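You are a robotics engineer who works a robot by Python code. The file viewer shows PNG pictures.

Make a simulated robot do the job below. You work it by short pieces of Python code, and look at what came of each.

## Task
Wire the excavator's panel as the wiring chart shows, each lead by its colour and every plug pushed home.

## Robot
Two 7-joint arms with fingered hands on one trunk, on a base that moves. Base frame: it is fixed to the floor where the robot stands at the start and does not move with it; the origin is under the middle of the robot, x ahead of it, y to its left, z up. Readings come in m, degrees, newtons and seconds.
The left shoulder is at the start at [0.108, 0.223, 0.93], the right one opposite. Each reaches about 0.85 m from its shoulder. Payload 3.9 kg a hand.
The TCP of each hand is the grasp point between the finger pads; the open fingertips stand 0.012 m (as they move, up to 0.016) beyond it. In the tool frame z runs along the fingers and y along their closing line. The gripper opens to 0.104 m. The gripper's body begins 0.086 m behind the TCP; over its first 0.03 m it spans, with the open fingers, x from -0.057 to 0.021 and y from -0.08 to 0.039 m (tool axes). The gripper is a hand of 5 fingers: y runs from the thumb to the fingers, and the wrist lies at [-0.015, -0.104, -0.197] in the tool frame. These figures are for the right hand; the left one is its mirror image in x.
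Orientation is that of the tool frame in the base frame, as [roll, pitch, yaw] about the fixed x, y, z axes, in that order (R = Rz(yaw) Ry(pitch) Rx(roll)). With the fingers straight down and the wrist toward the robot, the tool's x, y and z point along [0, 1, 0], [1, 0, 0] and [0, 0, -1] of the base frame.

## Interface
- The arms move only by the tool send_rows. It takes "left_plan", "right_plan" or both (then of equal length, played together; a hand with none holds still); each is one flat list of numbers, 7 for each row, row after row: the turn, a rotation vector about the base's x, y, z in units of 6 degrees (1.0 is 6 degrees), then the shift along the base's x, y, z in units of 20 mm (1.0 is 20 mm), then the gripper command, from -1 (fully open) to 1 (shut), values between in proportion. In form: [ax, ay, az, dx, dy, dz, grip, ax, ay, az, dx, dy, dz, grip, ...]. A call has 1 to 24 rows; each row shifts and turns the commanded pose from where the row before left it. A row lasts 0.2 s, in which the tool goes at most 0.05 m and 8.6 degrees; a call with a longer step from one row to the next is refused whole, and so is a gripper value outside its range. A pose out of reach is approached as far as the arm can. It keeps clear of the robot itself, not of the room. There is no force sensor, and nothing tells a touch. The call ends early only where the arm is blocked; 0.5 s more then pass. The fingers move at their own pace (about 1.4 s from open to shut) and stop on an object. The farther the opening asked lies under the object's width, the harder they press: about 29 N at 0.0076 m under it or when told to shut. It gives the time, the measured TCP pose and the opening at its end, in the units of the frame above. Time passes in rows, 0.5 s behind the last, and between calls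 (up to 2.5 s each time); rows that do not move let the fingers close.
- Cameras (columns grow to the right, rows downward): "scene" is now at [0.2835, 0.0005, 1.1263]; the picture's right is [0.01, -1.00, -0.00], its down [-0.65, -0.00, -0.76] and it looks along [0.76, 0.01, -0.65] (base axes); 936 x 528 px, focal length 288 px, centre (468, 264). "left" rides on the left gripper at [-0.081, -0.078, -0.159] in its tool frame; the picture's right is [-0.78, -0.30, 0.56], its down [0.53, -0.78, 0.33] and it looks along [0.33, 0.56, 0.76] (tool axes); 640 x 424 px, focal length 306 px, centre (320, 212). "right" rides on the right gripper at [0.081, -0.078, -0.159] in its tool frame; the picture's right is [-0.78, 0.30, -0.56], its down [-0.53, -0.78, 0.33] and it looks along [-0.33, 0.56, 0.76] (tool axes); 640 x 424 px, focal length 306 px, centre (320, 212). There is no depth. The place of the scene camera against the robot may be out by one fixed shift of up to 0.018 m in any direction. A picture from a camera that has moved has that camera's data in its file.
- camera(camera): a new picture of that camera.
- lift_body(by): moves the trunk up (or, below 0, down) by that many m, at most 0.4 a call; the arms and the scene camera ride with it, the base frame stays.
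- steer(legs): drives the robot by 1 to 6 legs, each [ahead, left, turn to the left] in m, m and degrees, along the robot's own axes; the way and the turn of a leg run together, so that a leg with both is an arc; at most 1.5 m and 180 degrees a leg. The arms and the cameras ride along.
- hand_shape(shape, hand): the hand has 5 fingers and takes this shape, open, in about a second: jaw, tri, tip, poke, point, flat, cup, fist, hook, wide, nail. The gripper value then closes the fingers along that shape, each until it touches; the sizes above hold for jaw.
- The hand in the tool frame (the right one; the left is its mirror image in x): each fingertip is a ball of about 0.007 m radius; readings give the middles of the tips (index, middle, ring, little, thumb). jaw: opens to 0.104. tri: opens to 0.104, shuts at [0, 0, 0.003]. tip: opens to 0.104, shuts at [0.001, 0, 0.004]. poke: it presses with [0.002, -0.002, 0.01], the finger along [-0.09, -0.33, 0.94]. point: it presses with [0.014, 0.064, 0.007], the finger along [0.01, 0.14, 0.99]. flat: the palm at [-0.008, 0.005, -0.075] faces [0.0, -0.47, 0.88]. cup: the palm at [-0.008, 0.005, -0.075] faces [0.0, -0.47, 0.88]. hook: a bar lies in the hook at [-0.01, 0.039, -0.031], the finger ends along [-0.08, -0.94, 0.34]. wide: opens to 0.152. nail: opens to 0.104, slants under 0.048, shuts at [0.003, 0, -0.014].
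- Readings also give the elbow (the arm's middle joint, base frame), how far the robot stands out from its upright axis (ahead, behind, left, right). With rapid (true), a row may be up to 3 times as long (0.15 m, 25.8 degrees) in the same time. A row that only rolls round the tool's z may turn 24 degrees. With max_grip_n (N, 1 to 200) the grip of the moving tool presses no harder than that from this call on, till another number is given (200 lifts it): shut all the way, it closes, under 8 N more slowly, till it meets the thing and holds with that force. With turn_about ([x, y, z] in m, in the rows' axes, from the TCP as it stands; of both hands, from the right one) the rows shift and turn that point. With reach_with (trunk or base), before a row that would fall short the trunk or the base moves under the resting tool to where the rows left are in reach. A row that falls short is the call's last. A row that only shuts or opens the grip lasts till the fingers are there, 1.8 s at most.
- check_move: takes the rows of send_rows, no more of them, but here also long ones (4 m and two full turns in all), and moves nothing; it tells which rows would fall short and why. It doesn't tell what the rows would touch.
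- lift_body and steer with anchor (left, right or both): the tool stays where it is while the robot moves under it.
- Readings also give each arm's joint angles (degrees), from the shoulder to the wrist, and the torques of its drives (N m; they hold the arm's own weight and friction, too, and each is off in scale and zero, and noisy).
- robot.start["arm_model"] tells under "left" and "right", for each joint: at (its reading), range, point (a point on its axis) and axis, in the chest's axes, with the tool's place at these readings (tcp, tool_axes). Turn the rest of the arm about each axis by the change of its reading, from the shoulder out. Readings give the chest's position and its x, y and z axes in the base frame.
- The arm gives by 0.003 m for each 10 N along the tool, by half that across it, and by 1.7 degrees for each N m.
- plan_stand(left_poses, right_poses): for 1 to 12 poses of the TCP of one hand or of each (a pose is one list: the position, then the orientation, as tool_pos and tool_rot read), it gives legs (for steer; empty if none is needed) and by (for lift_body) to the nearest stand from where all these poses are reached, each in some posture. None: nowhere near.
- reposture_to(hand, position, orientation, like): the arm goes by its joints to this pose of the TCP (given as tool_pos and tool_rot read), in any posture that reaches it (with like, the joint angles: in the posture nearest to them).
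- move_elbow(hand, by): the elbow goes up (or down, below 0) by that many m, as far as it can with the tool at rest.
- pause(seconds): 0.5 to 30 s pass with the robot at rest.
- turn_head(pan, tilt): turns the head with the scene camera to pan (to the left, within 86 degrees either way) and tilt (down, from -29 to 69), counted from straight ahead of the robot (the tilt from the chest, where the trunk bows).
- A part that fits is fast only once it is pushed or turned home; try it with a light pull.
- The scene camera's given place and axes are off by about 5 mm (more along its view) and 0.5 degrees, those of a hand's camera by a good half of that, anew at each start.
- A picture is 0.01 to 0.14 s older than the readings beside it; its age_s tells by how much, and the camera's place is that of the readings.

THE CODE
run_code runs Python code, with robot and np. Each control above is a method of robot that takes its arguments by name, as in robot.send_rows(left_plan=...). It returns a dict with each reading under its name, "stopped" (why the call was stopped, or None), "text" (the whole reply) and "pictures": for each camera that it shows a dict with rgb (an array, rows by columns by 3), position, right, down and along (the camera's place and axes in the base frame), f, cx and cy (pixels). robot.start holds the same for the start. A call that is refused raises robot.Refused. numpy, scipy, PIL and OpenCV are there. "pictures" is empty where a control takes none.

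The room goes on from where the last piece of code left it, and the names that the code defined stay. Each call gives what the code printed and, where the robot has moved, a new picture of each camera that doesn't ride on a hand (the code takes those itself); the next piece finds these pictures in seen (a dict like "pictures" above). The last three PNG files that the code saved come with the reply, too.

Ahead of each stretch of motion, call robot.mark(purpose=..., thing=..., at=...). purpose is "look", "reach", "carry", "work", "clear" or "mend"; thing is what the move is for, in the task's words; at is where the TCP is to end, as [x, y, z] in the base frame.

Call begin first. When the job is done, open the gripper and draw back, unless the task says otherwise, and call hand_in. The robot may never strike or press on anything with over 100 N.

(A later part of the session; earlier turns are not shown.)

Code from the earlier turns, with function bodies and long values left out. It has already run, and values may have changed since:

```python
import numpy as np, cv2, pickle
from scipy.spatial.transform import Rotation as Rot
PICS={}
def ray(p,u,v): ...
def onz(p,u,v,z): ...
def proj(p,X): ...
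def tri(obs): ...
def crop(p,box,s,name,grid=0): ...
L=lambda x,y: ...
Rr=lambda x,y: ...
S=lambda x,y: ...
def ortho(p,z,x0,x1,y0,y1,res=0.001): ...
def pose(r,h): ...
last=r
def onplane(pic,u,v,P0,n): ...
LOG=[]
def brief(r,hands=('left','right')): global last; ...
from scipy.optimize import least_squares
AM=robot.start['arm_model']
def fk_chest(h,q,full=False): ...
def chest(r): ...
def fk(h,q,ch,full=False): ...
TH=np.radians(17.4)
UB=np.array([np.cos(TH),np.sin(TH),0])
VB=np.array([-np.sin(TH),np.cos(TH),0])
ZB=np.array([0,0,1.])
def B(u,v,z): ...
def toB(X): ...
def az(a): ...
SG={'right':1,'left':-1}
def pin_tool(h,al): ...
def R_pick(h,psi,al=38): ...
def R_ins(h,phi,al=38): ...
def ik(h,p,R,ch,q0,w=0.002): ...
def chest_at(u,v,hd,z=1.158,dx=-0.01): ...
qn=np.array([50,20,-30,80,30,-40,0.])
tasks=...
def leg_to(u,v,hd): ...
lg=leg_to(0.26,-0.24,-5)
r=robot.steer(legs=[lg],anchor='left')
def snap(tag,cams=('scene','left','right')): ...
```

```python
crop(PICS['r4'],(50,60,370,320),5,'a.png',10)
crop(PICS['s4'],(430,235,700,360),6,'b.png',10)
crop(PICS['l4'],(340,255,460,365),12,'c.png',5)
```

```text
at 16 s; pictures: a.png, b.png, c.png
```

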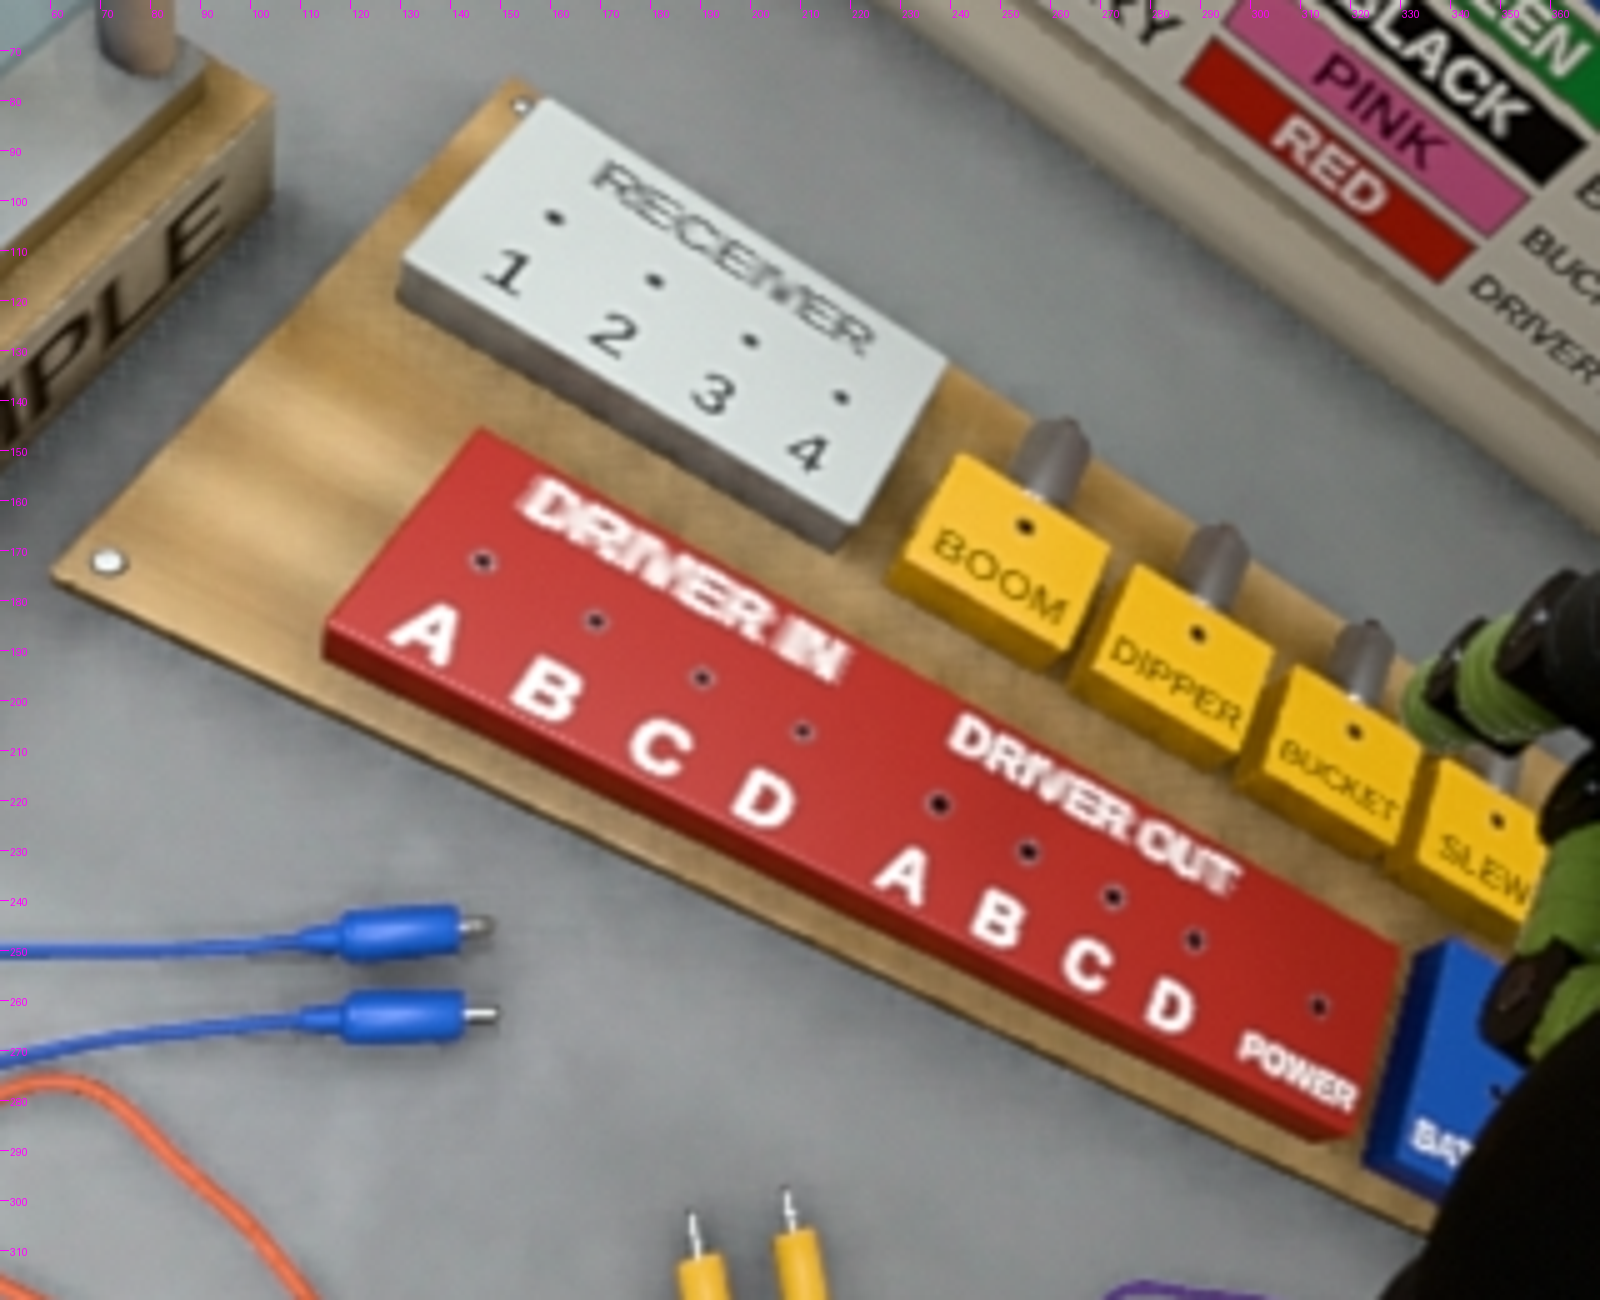

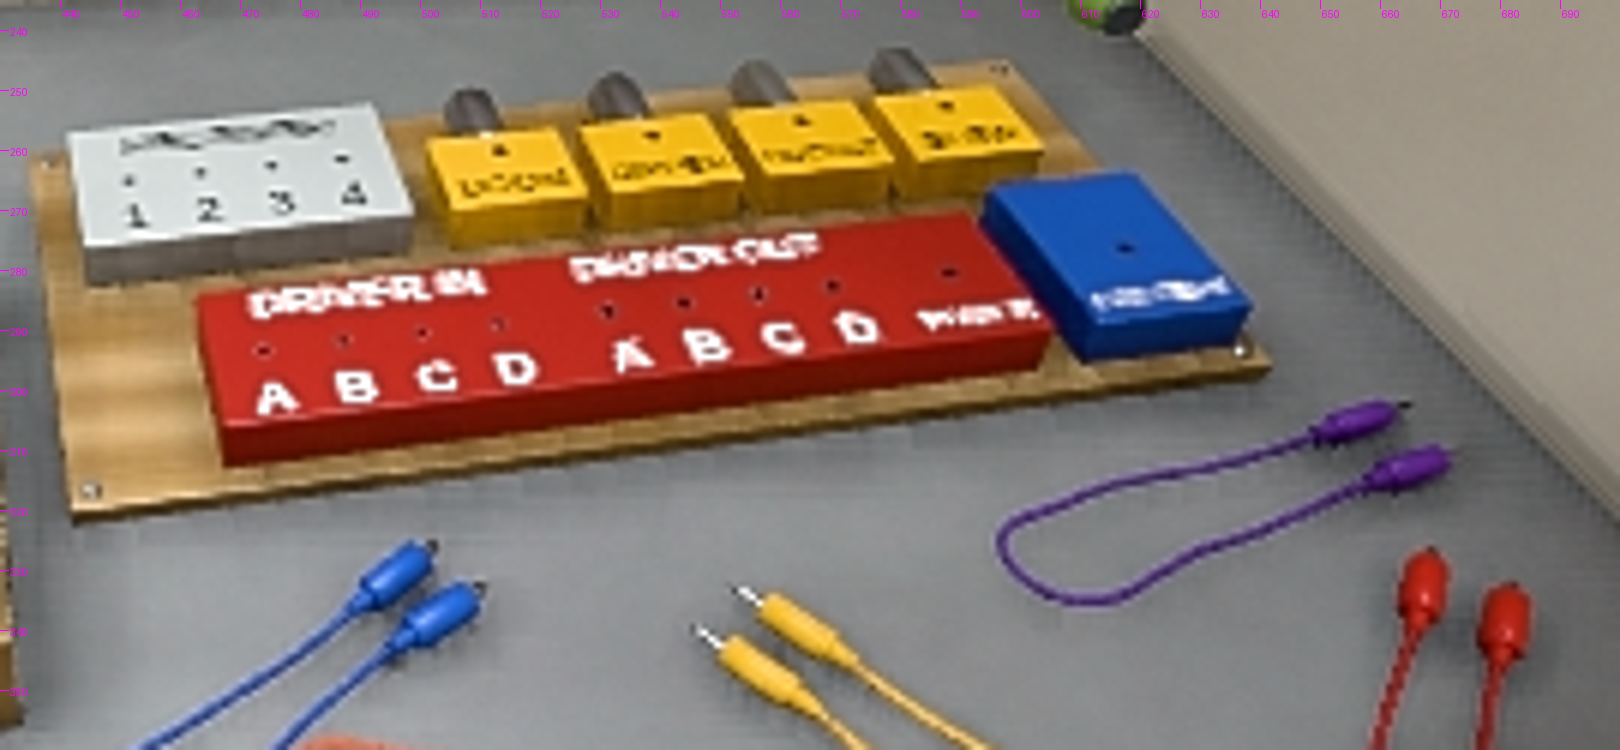

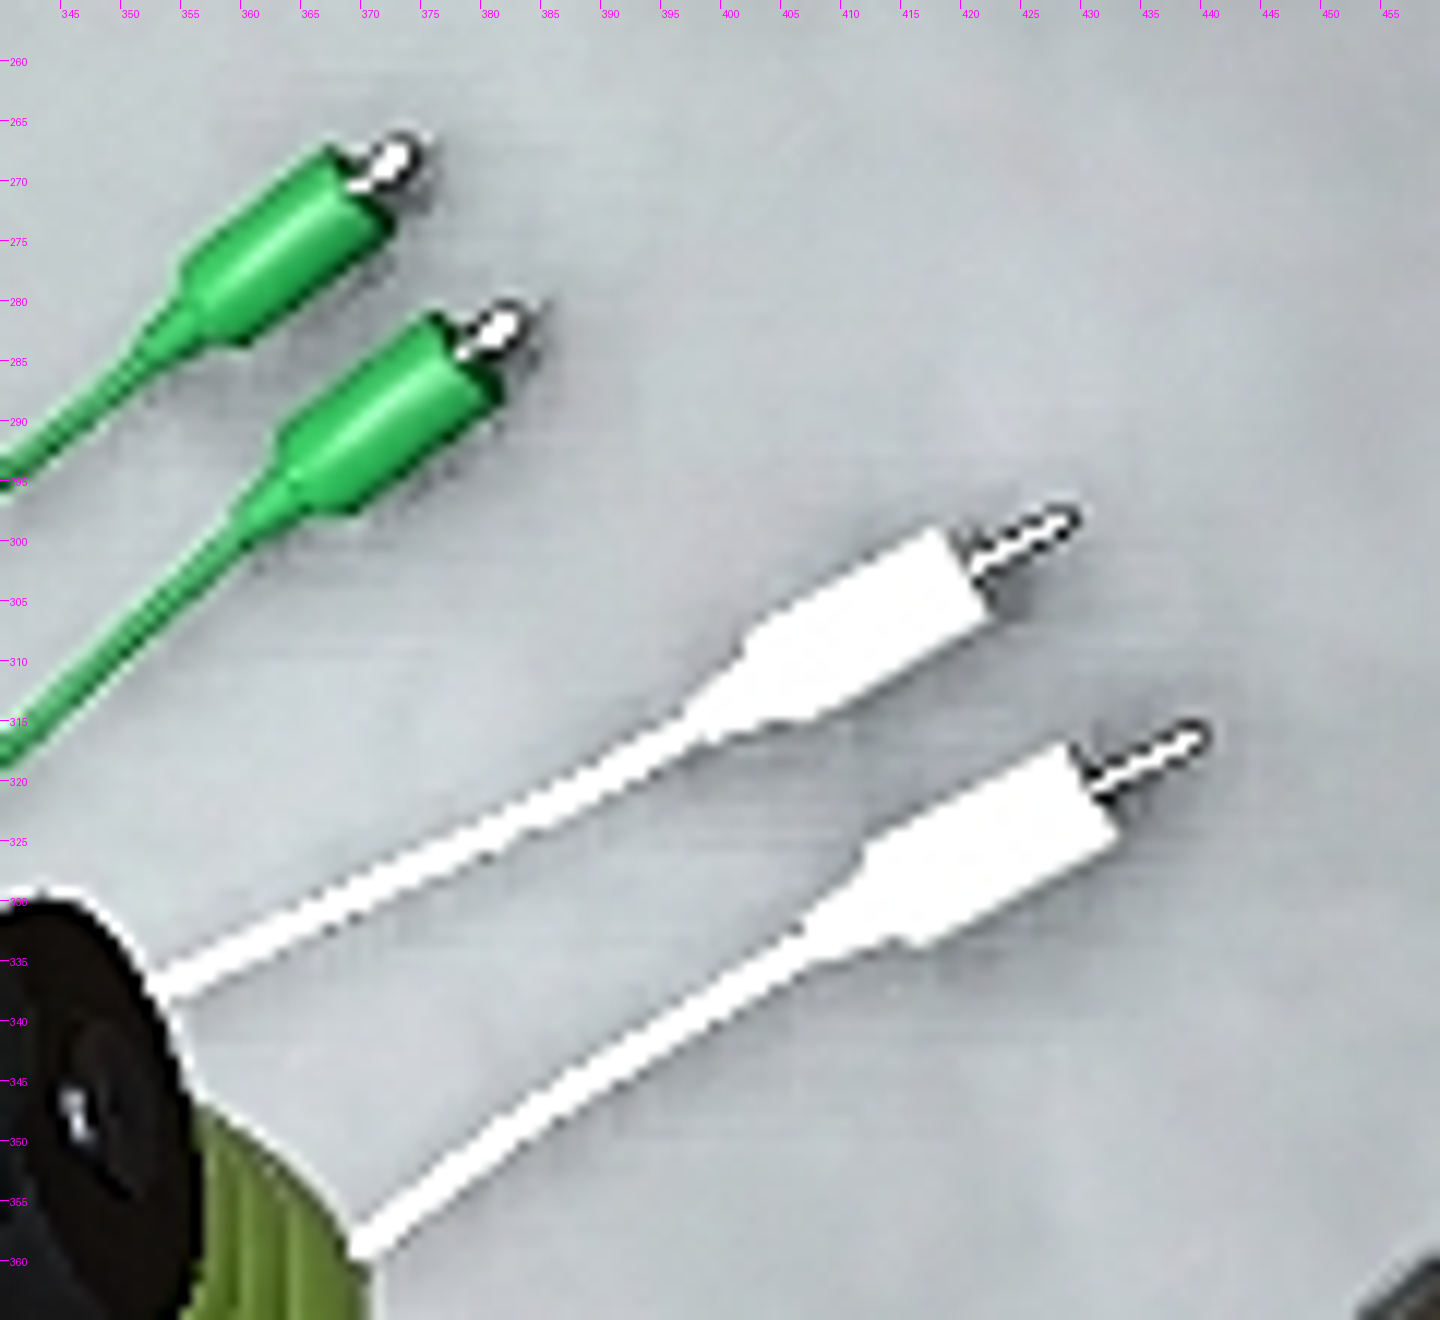

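```python
crop(PICS['s4'],(255,320,495,455),7,'a.png',10)
crop(PICS['r4'],(100,230,360,424),6,'b.png',10)
crop(PICS['s4'],(350,235,450,365),8,'c.png',10)
```

```text
at 16 s; pictures: a.png, b.png, c.png
```

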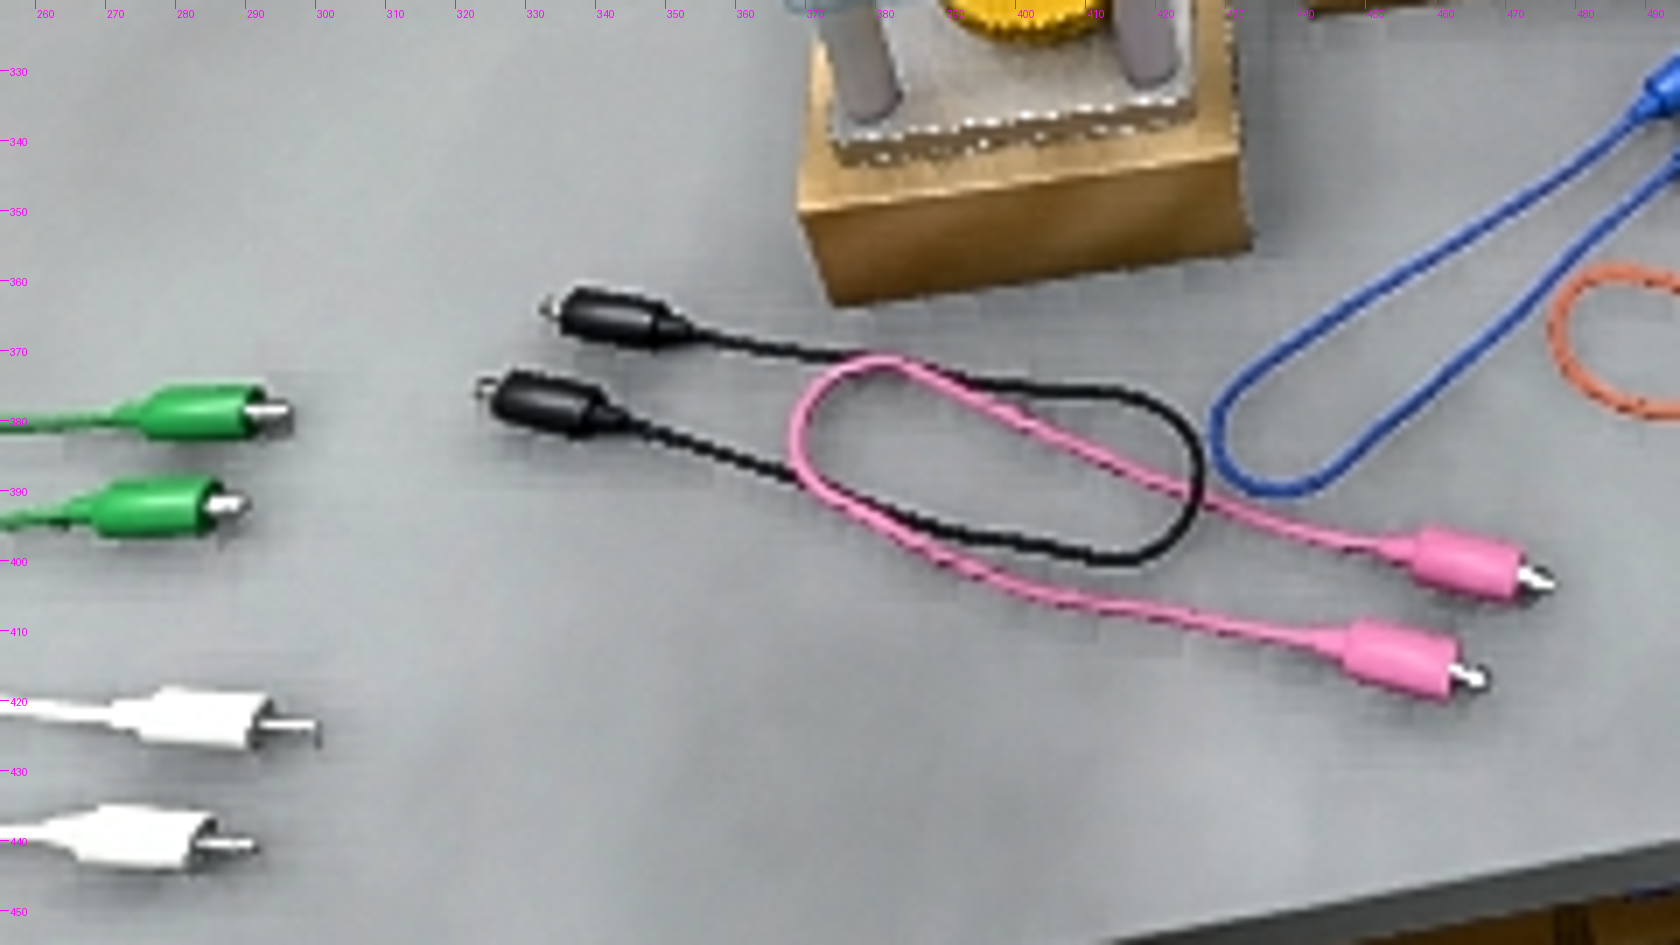

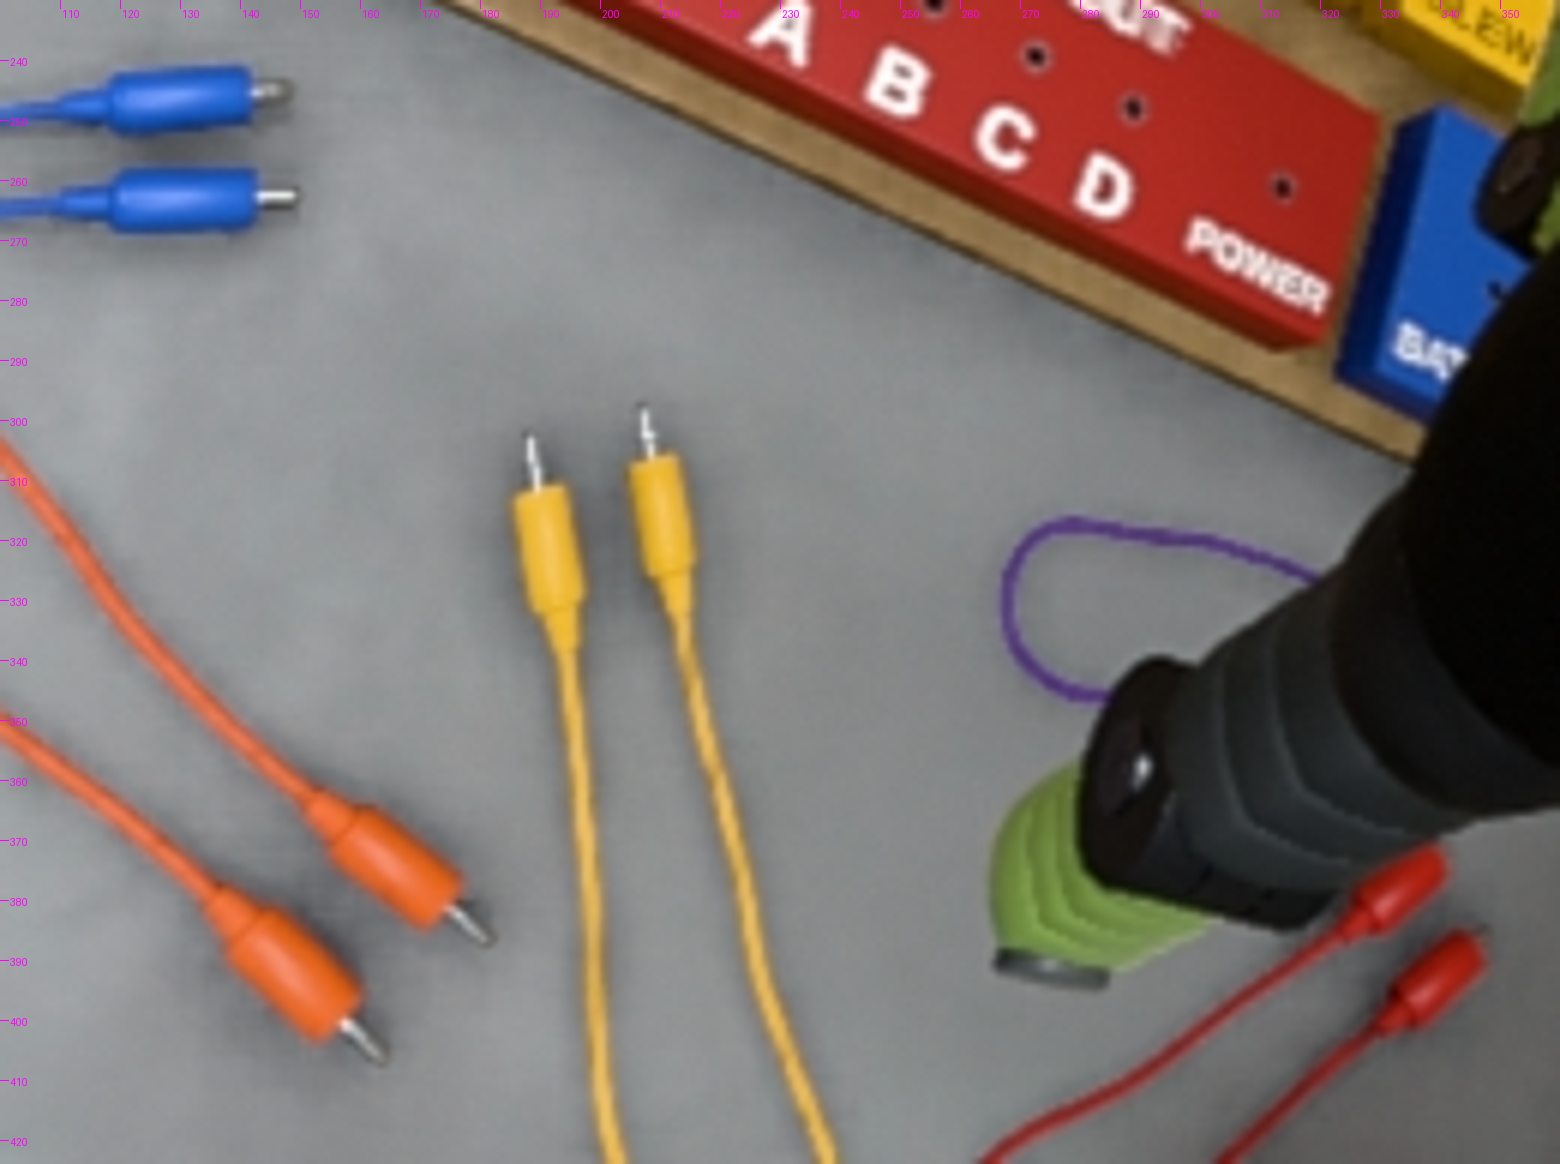

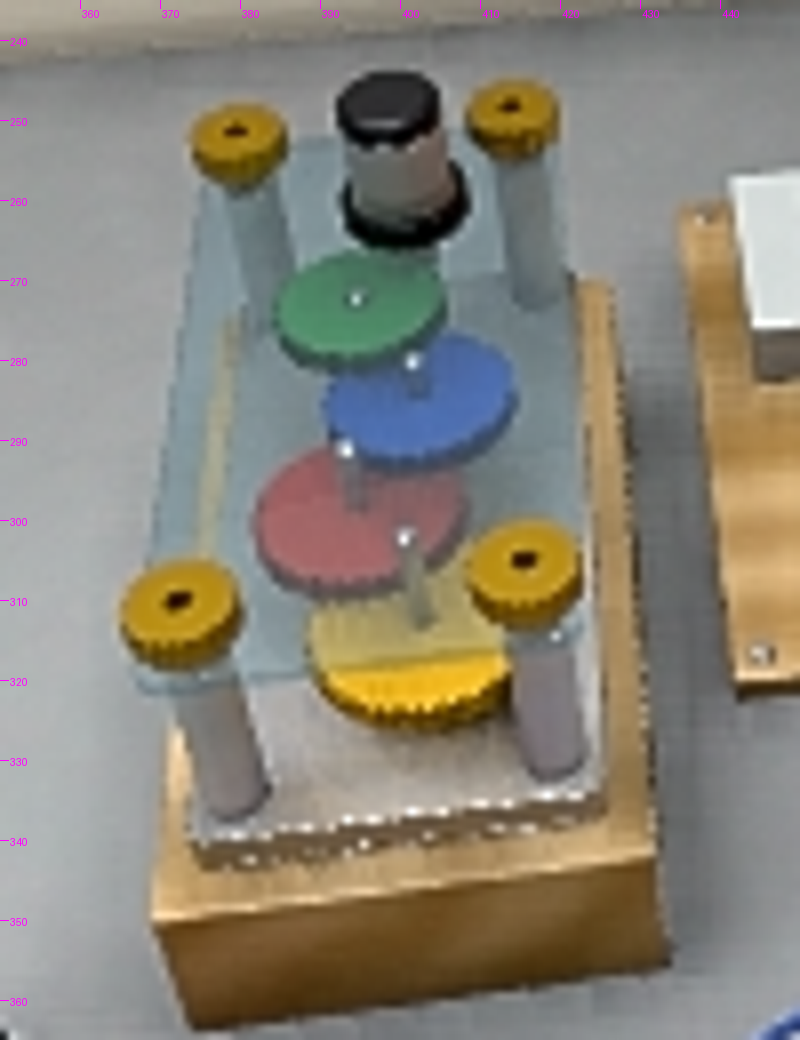

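```python
for k in PICS: PICS[k]['cam']={'s':'scene','l':'left','r':'right'}[k[0]]
def blob(pic,u,v,rad=2.5,it=3):
    g=pic['rgb'].astype(float).max(2)
    for _ in range(it):
        x0,y0=int(u-rad-2),int(v-rad-2); n=int(2*rad+5)
        if x0<0 or y0<0 or x0+n>g.shape[1] or y0+n>g.shape[0]: return u,v
        w=g[y0:y0+n,x0:x0+n]; X,Y=np.meshgrid(np.arange(n)+x0+.5,np.arange(n)+y0+.5)
        d=np.hypot(X-u,Y-v); bg=np.median(w[(d>rad)&(d<rad+1.8)]); mn=w[d<rad].min()
        a=np.clip(bg-w-0.25*(bg-mn),0,None)*(d<rad+.3)
        if a.sum()<=0: return u,v
        u,v=(a*X).sum()/a.sum(),(a*Y).sum()/a.sum()
    return u,v
OBS=[]  # pic, name, u, v, sigma
def add(k,box,s,d,sig=0.35,ref=0):
    for n,(x,y) in d.items():
        u,v=box[0]+x/s,box[1]+y/s
        if ref: u,v=blob(PICS[k],u,v,ref)
        OBS.append((k,n,u,v,sig))
SOCK=['R1','R2','R3','R4','IA','IB','IC','ID','OA','OB','OC','OD','PW','BT','Boom','Dipper','Bucket','Slew']
add('r4',(50,60),5,dict(R1=(554,217),R2=(654,280),R3=(750,340),R4=(841,397),IA=(483,561),IB=(595,621),IC=(702,678),ID=(803,731),OA=(939,803),OB=(1028,851),OC=(1113,896),OD=(1194,940),PW=(1318,1005),Boom=(1025,526),Dipper=(1198,633),Bucket=(1355,731),Slew=(1497,820)),0.2,2.5)
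add('s4',(430,235),6,dict(R1=(129,181),R2=(200,173),R3=(271,166),R4=(342,159),IA=(263,350),IB=(344,340),IC=(421,332),ID=(498,323),OA=(608,311),OB=(683,303),OC=(758,294),OD=(833,286),PW=(949,272),BT=(1124,247),Boom=(500,151),Dipper=(652,135),Bucket=(801,121),Slew=(946,105)),0.25,1.6)
add('r0',(0,0),4,dict(R1=(986,66),R2=(1042,101),R3=(1096,136),R4=(1148,169),IA=(1021,255),IB=(1079,288),IC=(1134,320),ID=(1188,350),OA=(1260,391),OB=(1307,418),OC=(1352,443),OD=(1396,468),PW=(1462,506),BT=(1558,556),Boom=(1254,243),Dipper=(1353,305),Bucket=(1441,363),Slew=(1524,415),kFR=(738,78)),0.25,1.8)
add('l0',(380,0),6,dict(R1=(162,232),R2=(237,143),R3=(316,53),IA=(568,210),IB=(661,107),kFR=(443,497),kFL=(160,802)),0.2,2.8)
add('l0',(0,0),2,dict(kBL=(662,171),kBR=(731,90)),0.25,2.5)
add('l4',(0,0),2,dict(R1=(817,72),R2=(842,42),R3=(868,13),IA=(952,65),IB=(984,31),kFR=(911,161),kFL=(816,262),kBL=(665,165),kBR=(734,84)),0.2,2.8)
add('r4',(0,0),2,dict(kBR=(150,54)),0.25,3)
add('s4',(350,235),8,dict(kFL=(178,600),kFR=(524,560),kBL=(236,131),kBR=(511,105)),0.25,2)
add('s0',(290,130),6,dict(kFL=(782,57),kFR=(1056,33),R2=(1188,92),R3=(1260,86),R4=(1330,80),IA=(1309,189),Boom=(1489,68),Dipper=(1634,51)),0.35,1.6)
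add('l0',(380,0),6,dict(k1=(155,1346),k2=(183,1448),p1=(1355,848),p2=(1385,975),b1=(1018,278),b2=(1143,258)),0.5)
add('r0',(0,0),4,dict(k1=(195,135),k2=(115,158),p1=(762,620),p2=(705,645),b1=(1031,461),b2=(1045,502),y1=(1252,637),y2=(1216,645),o1=(1205,762),o2=(1184,795)),0.5)
add('l4',(340,255),12,dict(g1=(286,248),g2=(388,416),w1=(862,622),w2=(988,845)),0.4)
add('s4',(255,320),7,dict(g1=(202,412),g2=(158,507),w1=(208,718),w2=(143,837),k1=(617,316),k2=(547,404),p1=(1467,562),p2=(1401,659)),0.4)
add('s4',(430,235),6,dict(b1=(397,574),b2=(442,613),y1=(801,626),y2=(762,670),u1=(1363,418),u2=(1414,466),e1=(1424,585),e2=(1506,620)),0.4)
add('r4',(100,230),6,dict(b1=(180,100),b2=(184,200),y1=(662,517),y2=(549,551),o1=(395,866),o2=(292,973),e1=(1400,884),e2=(1440,977)),0.4)
add('s0',(290,130),6,dict(g1=(187,622),g2=(167,682),w1=(267,795),w2=(237,866),k1=(570,547),k2=(528,598),p1=(1427,620),p2=(1395,675),b1=(1493,356),b2=(1549,377)),0.4)
def corrected(k,cal,pn):
    p=PICS[k]; Rc=np.stack([p['right'],p['down'],p['along']],1); c=cal[p['cam']]
    u,_,vt=np.linalg.svd(Rc); Rc=u@vt
    pos=np.array(p['position'])+Rc@c[:3]+pn[:3]
    if p['cam']=='scene': pos=pos+cal['shift']
    R=Rot.from_rotvec(pn[3:]).as_matrix()@Rc@Rot.from_rotvec(c[3:]).as_matrix()
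    return dict(position=pos,right=R[:,0],down=R[:,1],along=R[:,2],f=p['f'],cx=p['cx'],cy=p['cy'],rgb=p['rgb'],cam=p['cam'])
LM={}; PN={}; CAL={'left':np.zeros(6),'right':np.zeros(6),'scene':np.zeros(6),'shift':np.zeros(3)}
PLUGS0=['w1','w2','g1','g2','k1','k2','p1','p2','b1','b2','y1','y2','o1','o2','u1','u2','e1','e2']
def ba(verbose=True):
    global CAL
    names=sorted({o[1] for o in OBS}); pics=sorted({o[0] for o in OBS})
    for n in names:
        if n not in LM:
            ob=[(corrected(o[0],CAL,np.zeros(6)),o[2],o[3]) for o in OBS if o[1]==n]
            LM[n]=tri(ob)[0] if len(ob)>1 else onz(*ob[0],0.853)
    x0=np.r_[CAL['left'],CAL['right'],CAL['scene'],CAL['shift'],np.concatenate([PN.get(k,np.zeros(6)) for k in pics]),np.concatenate([LM[n] for n in names])]
    ni={n:i for i,n in enumerate(names)}
    byp={k:[o for o in OBS if o[0]==k] for k in pics}
    arr={k:(np.array([ni[o[1]] for o in v]),np.array([o[2:4] for o in v]),np.array([o[4] for o in v])) for k,v in byp.items()}
    def unpack(x):
        cal={'left':x[:6],'right':x[6:12],'scene':x[12:18],'shift':x[18:21]}; pn=x[21:21+6*len(pics)].reshape(-1,6); X=x[21+6*len(pics):].reshape(-1,3); return cal,pn,X
    pl=[ni[n] for n in PLUGS0 if n in ni]
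    def f(x):
        cal,pn,X=unpack(x); res=[]
        for i,k in enumerate(pics):
            idx,uv,sg=arr[k]; res.append(((proj(corrected(k,cal,pn[i]),X[idx])-uv)/sg[:,None]).ravel())
        for c,(a,b) in {'left':(0.003,0.3),'right':(0.003,0.3),'scene':(0.005,0.5)}.items(): res+= [cal[c][:3]/a,cal[c][3:]/np.radians(b)]
        res+=[cal['shift']/0.009,(pn[:,:3]/0.0006).ravel(),(pn[:,3:]/np.radians(0.08)).ravel()]
        res.append((X[pl,2]-X[pl,2].mean())/0.0004)
        for g in (SOCK[:4],SOCK[4:13],SOCK[14:]):
            I=[ni[n] for n in g]; res.append((X[I,2]-X[I,2].mean())/0.00005)
        return np.concatenate(res)
    s=least_squares(f,x0,loss='soft_l1',f_scale=2,x_scale=0.001,max_nfev=15)
    cal,pn,X=unpack(s.x); CAL={k:v.copy() for k,v in cal.items()}
    for i,k in enumerate(pics): PN[k]=pn[i].copy()
    for n in names: LM[n]=X[ni[n]].copy()
    C=np.linalg.inv(s.jac.T@s.jac); sd=np.sqrt(np.diag(C))
    if verbose:
        for j,c in enumerate(('left','right','scene')): print(c,(CAL[c][:3]*1000).round(1),np.degrees(CAL[c][3:]).round(2),'sd',(sd[6*j:6*j+3]*1000).round(1),np.degrees(sd[6*j+3:6*j+6]).round(2))
        print('shift',CAL['shift'])
        for k in pics:
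            idx,uv,sg=arr[k]; e=proj(corrected(k,CAL,PN[k]),X[idx])-uv
            print(k,'rms',np.sqrt((e**2).mean()).round(2),'pn',(PN[k][:3]*1000).round(1),np.degrees(PN[k][3:]).round(2),[(byp[k][i][1],e[i].round(1)) for i in range(len(e)) if np.abs(e[i]).max()>0.9])
    return {n:sd[21+6*len(pics)+3*ni[n]:][:3] for n in names}
sd=ba()
for n in SOCK+PLUGS0+['kFL','kFR','kBL','kBR']: print(n,toB(LM[n]),(sd[n]*1000).round(1))
```

```text
left [-0.9 -4.1 -0.4] [ 0.12  0.01 -0.21] sd [2.3 2.6 2.3] [0.18 0.2  0.17]
right [-0.8 -2.5  3.5] [ 0.03 -0.01  0.04] sd [2.4 2.5 2.5] [0.19 0.16 0.16]
scene [-0.8  1.4 -3.5] [-0.08  0.09  0.12] sd [4.4 4.4 4.6] [0.19 0.19 0.16]
shift [-0.0038  0.0003  0.0011]
l0 rms 0.53 pn [ 0.5 -0.5  1.6] [-0.08 -0.08  0.02] [('IA', array([ 0.4, -1. ])), ('IB', array([ 0. , -1.8])), ('b1', array([1.2, 0.5])), ('b2', array([1. , 0.7]))]
l4 rms 0.6 pn [ 1.4 -0.3 -0.3] [-0.07 -0.05  0.06] [('IA', array([ 0.4, -1.3])), ('IB', array([ 0.5, -1.9])), ('w2', array([ 0.6, -1. ]))]
r0 rms 0.76 pn [ 2.8  0.6 -0.6] [-0.   -0.04  0.11] [('IA', array([-0.4, -1.2])), ('IB', array([ 0. , -1.4])), ('BT', array([-1. ,  0.7])), ('Dipper', array([ 0.2, -1.2])), ('kFR', array([1. , 0.5])), ('k1', array([1.9, 0.4])), ('k2', array([1.7, 0.3])), ('p1', array([ 2.2, -0.4])), ('p2', array([ 1. , -0.7])), ('y1', array([ 1.1, -0.5])), ('y2', array([ 1.2, -0.4])), ('o1', array([-0.4,  1.4])), ('o2', array([-0.5,  1.4]))]
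r4 rms 0.88 pn [-0.2 -0.1 -0.9] [ 0.04  0.02 -0.11] [('IA', array([-1., -1.])), ('IB', array([-0.3, -1.4])), ('Boom', array([ 0.3, -1.2])), ('Dipper', array([ 0.8, -2. ])), ('o1', array([0.8, 3. ])), ('o2', array([0.7, 3.3])), ('e1', array([-0.8,  1.1])), ('e2', array([-0.9,  1.1]))]
s0 rms 0.52 pn [ 0.  -0.1  0.7] [ 0.   -0.03 -0.06] [('kFL', array([-0.2,  1.3])), ('IA', array([ 0.1, -1.4])), ('Dipper', array([ 1.1, -1. ]))]
s4 rms 1.28 pn [-2.8  0.3  0.1] [ 0.02  0.1  -0.07] [('PW', array([1. , 0.7])), ('BT', array([ 0.4, -3. ])), ('Slew', array([0.9, 0.9])), ('kBL', array([ 2.6, -0.1])), ('w1', array([-0.3, -0.9])), ('k1', array([-1.1,  0.1])), ('u1', array([-1.9, -3.9])), ('u2', array([-2.1, -4.1])), ('e1', array([-1.5, -4.6])), ('e2', array([-1.5, -4.9]))]
R1 [ 0.9554 -0.3144  0.8887] [3.2 2.8 3.5]
R2 [ 0.9545 -0.346   0.8886] [3.2 2.9 3.5]
R3 [ 0.9541 -0.378   0.8879] [3.2 2.9 3.5]
R4 [ 0.954  -0.4097  0.8883] [3.3 2.9 3.5]
IA [ 0.8386 -0.3498  0.8942] [2.9 2.7 3.3]
IB [ 0.8388 -0.3819  0.8942] [2.9 2.8 3.3]
IC [ 0.8354 -0.4147  0.8943] [3.  2.8 3.3]
ID [ 0.8348 -0.4459  0.8943] [3.  2.8 3.3]
OA [ 0.8337 -0.4912  0.8943] [3.1 2.9 3.3]
OB [ 0.8328 -0.5225  0.8943] [3.1 3.  3.3]
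OC [ 0.8321 -0.5537  0.8943] [3.2 3.  3.3]
OD [ 0.8311 -0.5849  0.8943] [3.3 3.1 3.3]
PW [ 0.8295 -0.6359  0.8943] [3.4 3.3 3.3]
BT [ 0.9433 -0.8206  0.7943] [118.6  57.3  82.3]
Boom [ 0.9444 -0.4801  0.8928] [3.5 3.  3.6]
Dipper [ 0.9444 -0.5514  0.8932] [3.9 3.2 3.6]
Bucket [ 0.9375 -0.6217  0.8931] [3.8 3.3 3.6]
Slew [ 0.9347 -0.6911  0.8931] [4.  3.6 3.6]
w1 [0.6302 0.011  0.8594] [2.7 2.8 3.4]
w2 [0.6043 0.0165 0.8604] [2.7 2.8 3.4]
g1 [0.711  0.0342 0.862 ] [2.8 2.9 3.5]
g2 [0.6866 0.0383 0.8599] [2.8 2.9 3.5]
k1 [ 0.7211 -0.0679  0.8611] [2.8 2.7 3.4]
k2 [ 0.6967 -0.0542  0.8617] [2.7 2.7 3.4]
p1 [ 0.6107 -0.2897  0.8615] [2.8 2.6 3.2]
p2 [ 0.5915 -0.2709  0.8601] [2.7 2.6 3.2]
b1 [ 0.7462 -0.3816  0.8632] [2.9 2.7 3.3]
b2 [ 0.7269 -0.3927  0.863 ] [2.8 2.8 3.3]
y1 [ 0.6968 -0.5142  0.8691] [3.  3.  3.7]
y2 [ 0.6822 -0.4935  0.8696] [3.  2.9 3.6]
o1 [ 0.6151 -0.4951  0.8595] [3.2 3.2 4.2]
o2 [ 0.5932 -0.4851  0.86  ] [3.2 3.2 4.2]
u1 [ 0.7751 -0.7935  0.8534] [26.4 17.2 20.1]
u2 [ 0.7487 -0.796   0.8535] [25.8 17.7 20. ]
e1 [ 0.6682 -0.7162  0.899 ] [ 5.8 10.  15.1]
e2 [ 0.651  -0.7331  0.8992] [ 5.3 10.  14.3]
kFL [ 0.7409 -0.1482  0.9829] [2.6 2.5 3. ]
kFR [ 0.738  -0.2234  0.9845] [2.6 2.5 2.9]
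kBL [ 0.9304 -0.1535  0.9726] [17.1  3.3 12.9]
kBR [ 0.9109 -0.2254  0.9866] [2.9 2.7 3.1]
at 16 s; pictures: none, as the robot has not moved
```

```python
def proj(p,X):
    d=np.array(X)-np.array(p['position']); z=d@np.array(p['along'])
    x=(d@np.array(p['right']))/z; y=(d@np.array(p['down']))/z
    k=1+p.get('k1',0)*(x*x+y*y)
    return np.stack([p['cx']+p['f']*x*k,p['cy']+p['f']*y*k],-1)
def ray(p,u,v):
    x0=(u-p['cx'])/p['f'];y0=(v-p['cy'])/p['f'];x,y=x0,y0
    for _ in range(8):
        k=1+p.get('k1',0)*(x*x+y*y); x,y=x0/k,y0/k
    d=np.array(p['along'])+np.array(p['right'])*x+np.array(p['down'])*y
    return np.array(p['position']),d/np.linalg.norm(d)
def corrected(k,cal=None,pn=None):
    cal=CAL if cal is None else cal
    pn=PN.get(k,np.zeros(6)) if pn is None else pn
    p=PICS[k]; Rc=np.stack([p['right'],p['down'],p['along']],1); c=cal[p['cam']]
    u,_,vt=np.linalg.svd(Rc); Rc=u@vt
    pos=np.array(p['position'])+Rc@c[:3]+pn[:3]
    if p['cam']=='scene': pos=pos+cal['shift']
    R=Rot.from_rotvec(pn[3:]).as_matrix()@Rc@Rot.from_rotvec(c[3:6]).as_matrix()
    return dict(position=pos,right=R[:,0],down=R[:,1],along=R[:,2],f=p['f']*(1+c[6]),k1=c[7],cx=p['cx'],cy=p['cy'],rgb=p['rgb'],cam=p['cam'])
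LM={}; PN={}; CAL={'left':np.zeros(8),'right':np.zeros(8),'scene':np.zeros(8),'shift':np.zeros(3)}
def gn(f,x,it=8,h=1e-6,huber=2.0):
    for _ in range(it):
        r=f(x); J=np.stack([(f(x+h*e)-r)/h for e in np.eye(len(x))],1)
        w=np.sqrt(np.minimum(1,huber/np.maximum(np.abs(r),1e-9)))
        dx=np.linalg.lstsq(J*w[:,None],-r*w,rcond=None)[0]; x=x+dx
        if np.abs(dx).max()<2e-6: break
    return x,f(x),J*w[:,None]
EXTRA=[]
def ba(verbose=True,sf=0.01,sk=0.05,it=8,only=None):
    global CAL
    names=sorted({o[1] for o in OBS}); pics=sorted({o[0] for o in OBS})
    for n in names:
        if n not in LM:
            ob=[(corrected(o[0]),o[2],o[3]) for o in OBS if o[1]==n]
            LM[n]=onz(*ob[0],0.855 if n in PLUGS0 else 0.882 if n in SOCK else 0.98) if (len(ob)<2 or n in PLUGS0+SOCK) else tri(ob)[0]
    x0=np.r_[CAL['left'],CAL['right'],CAL['scene'],CAL['shift'],np.concatenate([PN.get(k,np.zeros(6)) for k in pics]),np.concatenate([LM[n] for n in names])]
    ni={n:i for i,n in enumerate(names)}; N0=27; N1=N0+6*len(pics)
    byp={k:[o for o in OBS if o[0]==k] for k in pics}
    arr={k:(np.array([ni[o[1]] for o in v]),np.array([o[2:4] for o in v]),np.array([o[4] for o in v])) for k,v in byp.items()}
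    def unpack(x): return {'left':x[:8],'right':x[8:16],'scene':x[16:24],'shift':x[24:27]},x[N0:N1].reshape(-1,6),x[N1:].reshape(-1,3)
    pl=[ni[n] for n in PLUGS0 if n in ni]; cache={}
    def f(x):
        cal,pn,X=unpack(x); res=[]
        for i,k in enumerate(pics):
            key=(cal[PICS[k]['cam']].tobytes(),cal['shift'].tobytes(),pn[i].tobytes())
            if cache.get(k,(None,))[0]!=key: cache[k]=(key,corrected(k,cal,pn[i]))
            idx,uv,sg=arr[k]; res.append(((proj(cache[k][1],X[idx])-uv)/sg[:,None]).ravel())
        for c,(a,b) in {'left':(0.003,0.3),'right':(0.003,0.3),'scene':(0.005,0.5)}.items(): res+= [cal[c][:3]/a,cal[c][3:6]/np.radians(b),cal[c][6:]/[sf,sk]]
        res+=[cal['shift']/0.009,(pn[:,:3]/0.0006).ravel(),(pn[:,3:]/np.radians(0.08)).ravel()]
        res.append((X[pl,2]-X[pl,2].mean())/0.0004)
        for g in (SOCK[:4],SOCK[4:13],SOCK[14:]):
            I=[ni[n] for n in g]; res.append((X[I,2]-X[I,2].mean())/0.00005)
        for e in EXTRA: res.append(np.atleast_1d(e(cal,{n:X[ni[n]] for n in names})))
        return np.concatenate(res)
    x,res,J=gn(f,x0,it)
    cal,pn,X=unpack(x); CAL={k:v.copy() for k,v in cal.items()}
    for i,k in enumerate(pics): PN[k]=pn[i].copy()
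    for n in names: LM[n]=X[ni[n]].copy()
    sd=np.sqrt(np.diag(np.linalg.inv(J.T@J)))
    if verbose:
        print('chi2',(res**2).sum().round(),'dof',len(res)-len(x))
        for j,c in enumerate(('left','right','scene')): print(c,(CAL[c][:3]*1000).round(1),np.degrees(CAL[c][3:6]).round(2),CAL[c][6:],'sd',(sd[8*j:8*j+3]*1000).round(1),np.degrees(sd[8*j+3:8*j+6]).round(2),sd[8*j+6:8*j+8])
        print('shift',CAL['shift'])
        for k in pics:
            if only and k not in only: continue
            idx,uv,sg=arr[k]; e=proj(corrected(k),X[idx])-uv
            print(k,'rms',np.sqrt((e**2).mean()).round(2),'pn',(PN[k][:3]*1000).round(1),np.degrees(PN[k][3:]).round(2),[(byp[k][i][1],e[i].round(1)) for i in range(len(e)) if np.abs(e[i]).max()>0.9])
    return {n:sd[N1+3*ni[n]:][:3] for n in names}
sd=ba()
for n in SOCK+PLUGS0+['kFL','kFR','kBL','kBR']: print(n,toB(LM[n]),(sd[n]*1000).round(1))
```

```text
chi2 68.0 dof 193
left [ 0.5  0.5 -2.4] [ 0.03 -0.06 -0.3 ] [-0.0078 -0.0035] sd [2.2 2.1 2.5] [0.16 0.2  0.15] [0.0057 0.0039]
right [-0.9 -1.8  2.5] [-0.11 -0.06 -0.38] [ 0.0008 -0.0019] sd [2.2 2.2 2.5] [0.17 0.14 0.14] [0.0042 0.0028]
scene [-2.5  2.  -4.5] [-0.34  0.31  0.22] [-0.0037 -0.0018] sd [4.2 4.3 4.3] [0.14 0.16 0.13] [0.0046 0.0034]
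shift [-0.0127  0.001   0.0035]
l0 rms 0.19 pn [-0.2 -0.2  0.3] [-0.   -0.06 -0.03] []
l4 rms 0.1 pn [ 0.1  0.1 -0.3] [-0.01  0.05  0.05] []
r0 rms 0.27 pn [0.1 0.2 0.2] [ 0.01 -0.03 -0.  ] [('p1', array([1.1, 0.2]))]
r4 rms 0.09 pn [ 0.  -0.1 -0.3] [-0.04  0.04  0.02] []
s0 rms 0.18 pn [ 0.2  0.1 -0.1] [-0.02  0.02 -0.01] []
s4 rms 0.13 pn [-0.2 -0.1  0.1] [ 0.02 -0.01 -0.  ] []
R1 [ 0.9513 -0.3134  0.8863] [2.9 2.6 2.9]
R2 [ 0.9507 -0.3454  0.8863] [3.  2.6 2.9]
R3 [ 0.9501 -0.3775  0.8863] [3.  2.6 2.9]
R4 [ 0.9496 -0.4096  0.8863] [3.1 2.7 2.9]
IA [ 0.8377 -0.3513  0.8859] [2.8 2.5 2.8]
IB [ 0.8371 -0.3835  0.8859] [2.8 2.6 2.8]
IC [ 0.8364 -0.4157  0.8859] [2.8 2.6 2.8]
ID [ 0.8362 -0.4476  0.8859] [2.9 2.6 2.8]
OA [ 0.8352 -0.4938  0.8859] [3.  2.7 2.8]
OB [ 0.8345 -0.5257  0.8859] [3.  2.8 2.8]
OC [ 0.834  -0.5577  0.8859] [3.1 2.9 2.8]
OD [ 0.8335 -0.5899  0.8859] [3.1 3.  2.8]
PW [ 0.8323 -0.642   0.8859] [3.2 3.1 2.8]
BT [ 0.831  -0.7204  0.8885] [9.4 5.5 7.3]
Boom [ 0.9432 -0.4815  0.8863] [3.3 2.8 3. ]
Dipper [ 0.942  -0.5534  0.8863] [3.4 2.9 3. ]
Bucket [ 0.9405 -0.6256  0.8863] [3.5 3.1 3. ]
Slew [ 0.9392 -0.6976  0.8863] [3.7 3.4 3. ]
w1 [0.6219 0.0163 0.8581] [2.5 2.4 2.7]
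w2 [0.5963 0.0223 0.8583] [2.5 2.3 2.7]
g1 [0.7047 0.0403 0.8585] [2.6 2.5 2.7]
g2 [0.6789 0.0438 0.8583] [2.6 2.4 2.7]
k1 [ 0.7152 -0.0645  0.8582] [2.6 2.4 2.7]
k2 [ 0.6911 -0.0505  0.8582] [2.5 2.4 2.7]
p1 [ 0.6042 -0.2884  0.8584] [2.6 2.4 2.7]
p2 [ 0.5844 -0.2691  0.8581] [2.6 2.4 2.7]
b1 [ 0.743  -0.3826  0.8584] [2.8 2.5 2.7]
b2 [ 0.7234 -0.394   0.8583] [2.8 2.5 2.7]
y1 [ 0.6963 -0.5186  0.8583] [2.9 2.8 2.7]
y2 [ 0.6814 -0.4975  0.8583] [2.9 2.7 2.7]
o1 [ 0.6145 -0.4957  0.8582] [2.9 2.7 2.7]
o2 [ 0.5924 -0.4858  0.8582] [2.9 2.7 2.7]
u1 [ 0.7499 -0.7856  0.8583] [3.8 3.8 2.7]
u2 [ 0.7238 -0.7881  0.8583] [3.7 3.9 2.7]
e1 [ 0.6726 -0.7509  0.8583] [3.4 3.6 2.7]
e2 [ 0.6539 -0.7699  0.8583] [3.4 3.7 2.7]
kFL [ 0.7332 -0.1446  0.9839] [2.4 2.2 2.6]
kFR [ 0.7318 -0.2209  0.9836] [2.4 2.3 2.5]
kBL [ 0.909  -0.1477  0.9844] [3.1 2.4 3. ]
kBR [ 0.9072 -0.2238  0.9845] [2.6 2.4 2.7]
at 16 s; pictures: none, as the robot has not moved
```

```python
sd=ba(verbose=False,sf=0.0003,sk=0.0003)
c=corrected('l4'); zp=LM['w2'][2]
P=lambda x,y:onz(c,340+x/12,255+y/12,zp)
tip,face,back,boot=P(1210,731),P(1090,790),P(888,898),P(810,947)
print(toB(LM['w2']),toB(LM['R1']),'pin',np.linalg.norm(tip-face),'body',np.linalg.norm(face-back),'boot',np.linalg.norm(back-boot))
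def azof(d): d=toB(d); return np.degrees(np.arctan2(d[1],d[0]))
print('psi',azof(tip-boot),azof(face-back),'width',np.linalg.norm(P(1063,741)-P(1119,836)))
from scipy.spatial.transform import Slerp
from scipy.interpolate import PchipInterpolator
def G(op): return float(np.clip(1-2*op/0.104,-1,1))
GRIP={'left':-1.0,'right':-1.0}
def path(h,wps,vmax=0.04,wmax=7.5,n=None,start=None):
    """wps: list of (p,R,grip or None). Smooth path, returned as absolute poses per row"""
    p0,R0=start if start is not None else pose(last,h)
    Ps=[p0]+[np.array(w[0]) for w in wps]; Rs=[R0]+[w[1] for w in wps]; Gs=[GRIP[h]]
    for w in wps: Gs.append(Gs[-1] if len(w)<3 or w[2] is None else w[2])
    d=[max(np.linalg.norm(Ps[i+1]-Ps[i])/(wps[i][3] if len(wps[i])>3 else vmax),np.degrees(Rot.from_matrix(Rs[i+1]@Rs[i].T).magnitude())/wmax,0.3) for i in range(len(wps))]
    T=np.r_[0,np.cumsum(d)]
    sp=PchipInterpolator(T,np.array(Ps)) if len(Ps)>2 else (lambda t:Ps[0]+np.outer(t/T[-1],Ps[1]-Ps[0]))
    sl=Slerp(T,Rot.from_matrix(np.array(Rs)))
    N=n or int(np.ceil(T[-1]))+1
    while True:
        w=np.ones(N)
        if N>=3: w[0]=0.55;w[-1]=0.45
        t=np.clip(np.cumsum(w)/w.sum()*T[-1],0,T[-1]); pp=sp(t); RR=sl(t); gg=np.interp(t,T,Gs)
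        dp=np.diff(np.vstack([p0,pp]),axis=0); Rall=Rot.concatenate([Rot.from_matrix(R0[None]),RR]); dr=(Rall[1:]*Rall[:-1].inv()).as_rotvec(degrees=True)
        if np.linalg.norm(dp,axis=1).max()<0.049 and np.linalg.norm(dr,axis=1).max()<8.4: break
        N+=1
    return np.c_[dr/6,dp/0.02,gg]
def flat(rows): return [float(x) for x in np.array(rows).ravel()]
def both(lw,rw,**kw):
    a=path('left',lw,**kw);b=path('right',rw,**kw)
    while len(a)!=len(b):
        n=max(len(a),len(b)); a=path('left',lw,n=n,**kw);b=path('right',rw,n=n,**kw)
    return dict(left=a,right=b)
def chk(**pl):
    r=robot.check_move(**{h+'_plan':flat(v[:24]) for h,v in pl.items()}); print(r['text']); return r
def go(grip_n=None,show=True,**pl):
    n=len(next(iter(pl.values())))
    for i in range(0,n,24):
        kw={h+'_plan':flat(v[i:i+24]) for h,v in pl.items()}
        if grip_n: kw['max_grip_n']=grip_n
        r=robot.send_rows(**kw)
        for h,v in pl.items(): GRIP[h]=float(v[i:i+24][-1][6])
        if r['stopped']: break
    brief(r,tuple(pl) if show else ()); return r
psi=azof(tip-boot); Rg=R_pick('left',psi); pg=LM['w2']
pre=pg-Rg[:,2]*0.055
rows=path('left',[(pre,Rg,G(0.020))]); print(len(rows)); r=chk(left=rows); print({k:v for k,v in r.items() if k!='text'})
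```

```text
[0.5975 0.0221 0.8574] [ 0.9521 -0.3131  0.8855] pin 0.014472050822100405 body 0.02559608511801537 boot 0.010557010269043834
psi -103.7635534106776 -103.99962201736503 width 0.010893193630097364
7
every row is in reach
left fingertips at the last pose, as now bent (base frame): [[0.618, 0.236, 0.9], [0.555, 0.27, 0.932], [0.55, 0.288, 0.929], [0.548, 0.3, 0.927], [0.5, 0.229, 0.899]]
{'stopped': None, 'every row is in reach': '', 'left fingertips at the last pose, as now bent (base frame)': [[0.618, 0.236, 0.9], [0.555, 0.27, 0.932], [0.55, 0.288, 0.929], [0.548, 0.3, 0.927], [0.5, 0.229, 0.899]], 'pictures': {}}
at 16 s; pictures: scene
```

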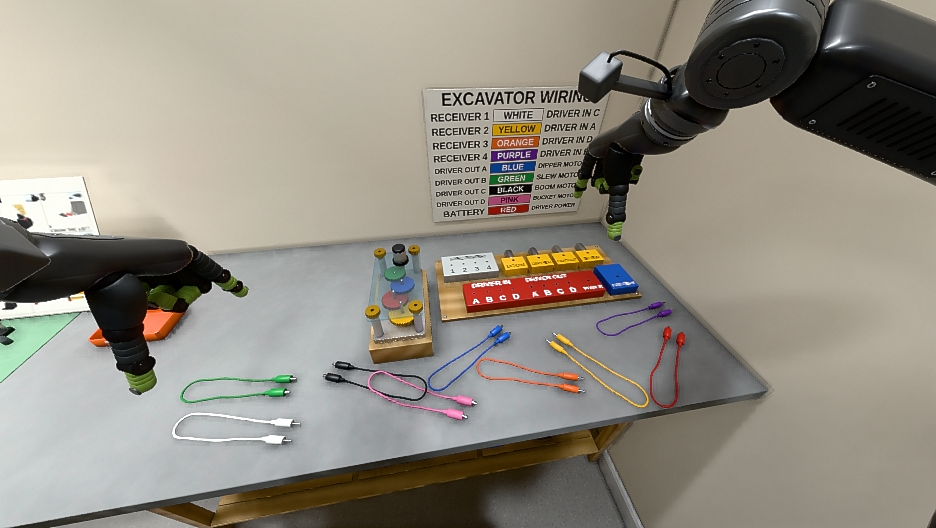

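```python
robot.mark(purpose='reach',thing='white lead, first plug',at=pg.tolist())
rows=path('left',[(pre,Rg,G(0.020))],vmax=0.035)
r=go(left=rows); print(r['left_fingertips'],pre)
snap('5',('scene','left'))
crop(PICS['l5'],(0,0,640,424),2,'a.png')
crop(PICS['l5'],(270,190,400,330),10,'b.png',5)
```

```text
t 18.5 stopped None base [0.322, -0.1488, 12.6] chest [0.3063, -0.1501, 1.1576]
  left [0.5596, 0.2348, 0.9011] [180.0, 37.8, 93.6] open 0.0193 q [74.8, 103.8, -97.7, 122.2, 129.5, -28.1, -12.5] elbow [0.1743, 0.3761, 1.1736]
[[-0.0002, 0.017, 0.0044], [0.0095, -0.0044, -0.0467], [0.0254, -0.0069, -0.0553], [0.0353, -0.0079, -0.0612], [0.0002, -0.018, 0.0034]] [0.5614 0.2335 0.9007]
at 19 s; pictures: scene, a.png, b.png
```

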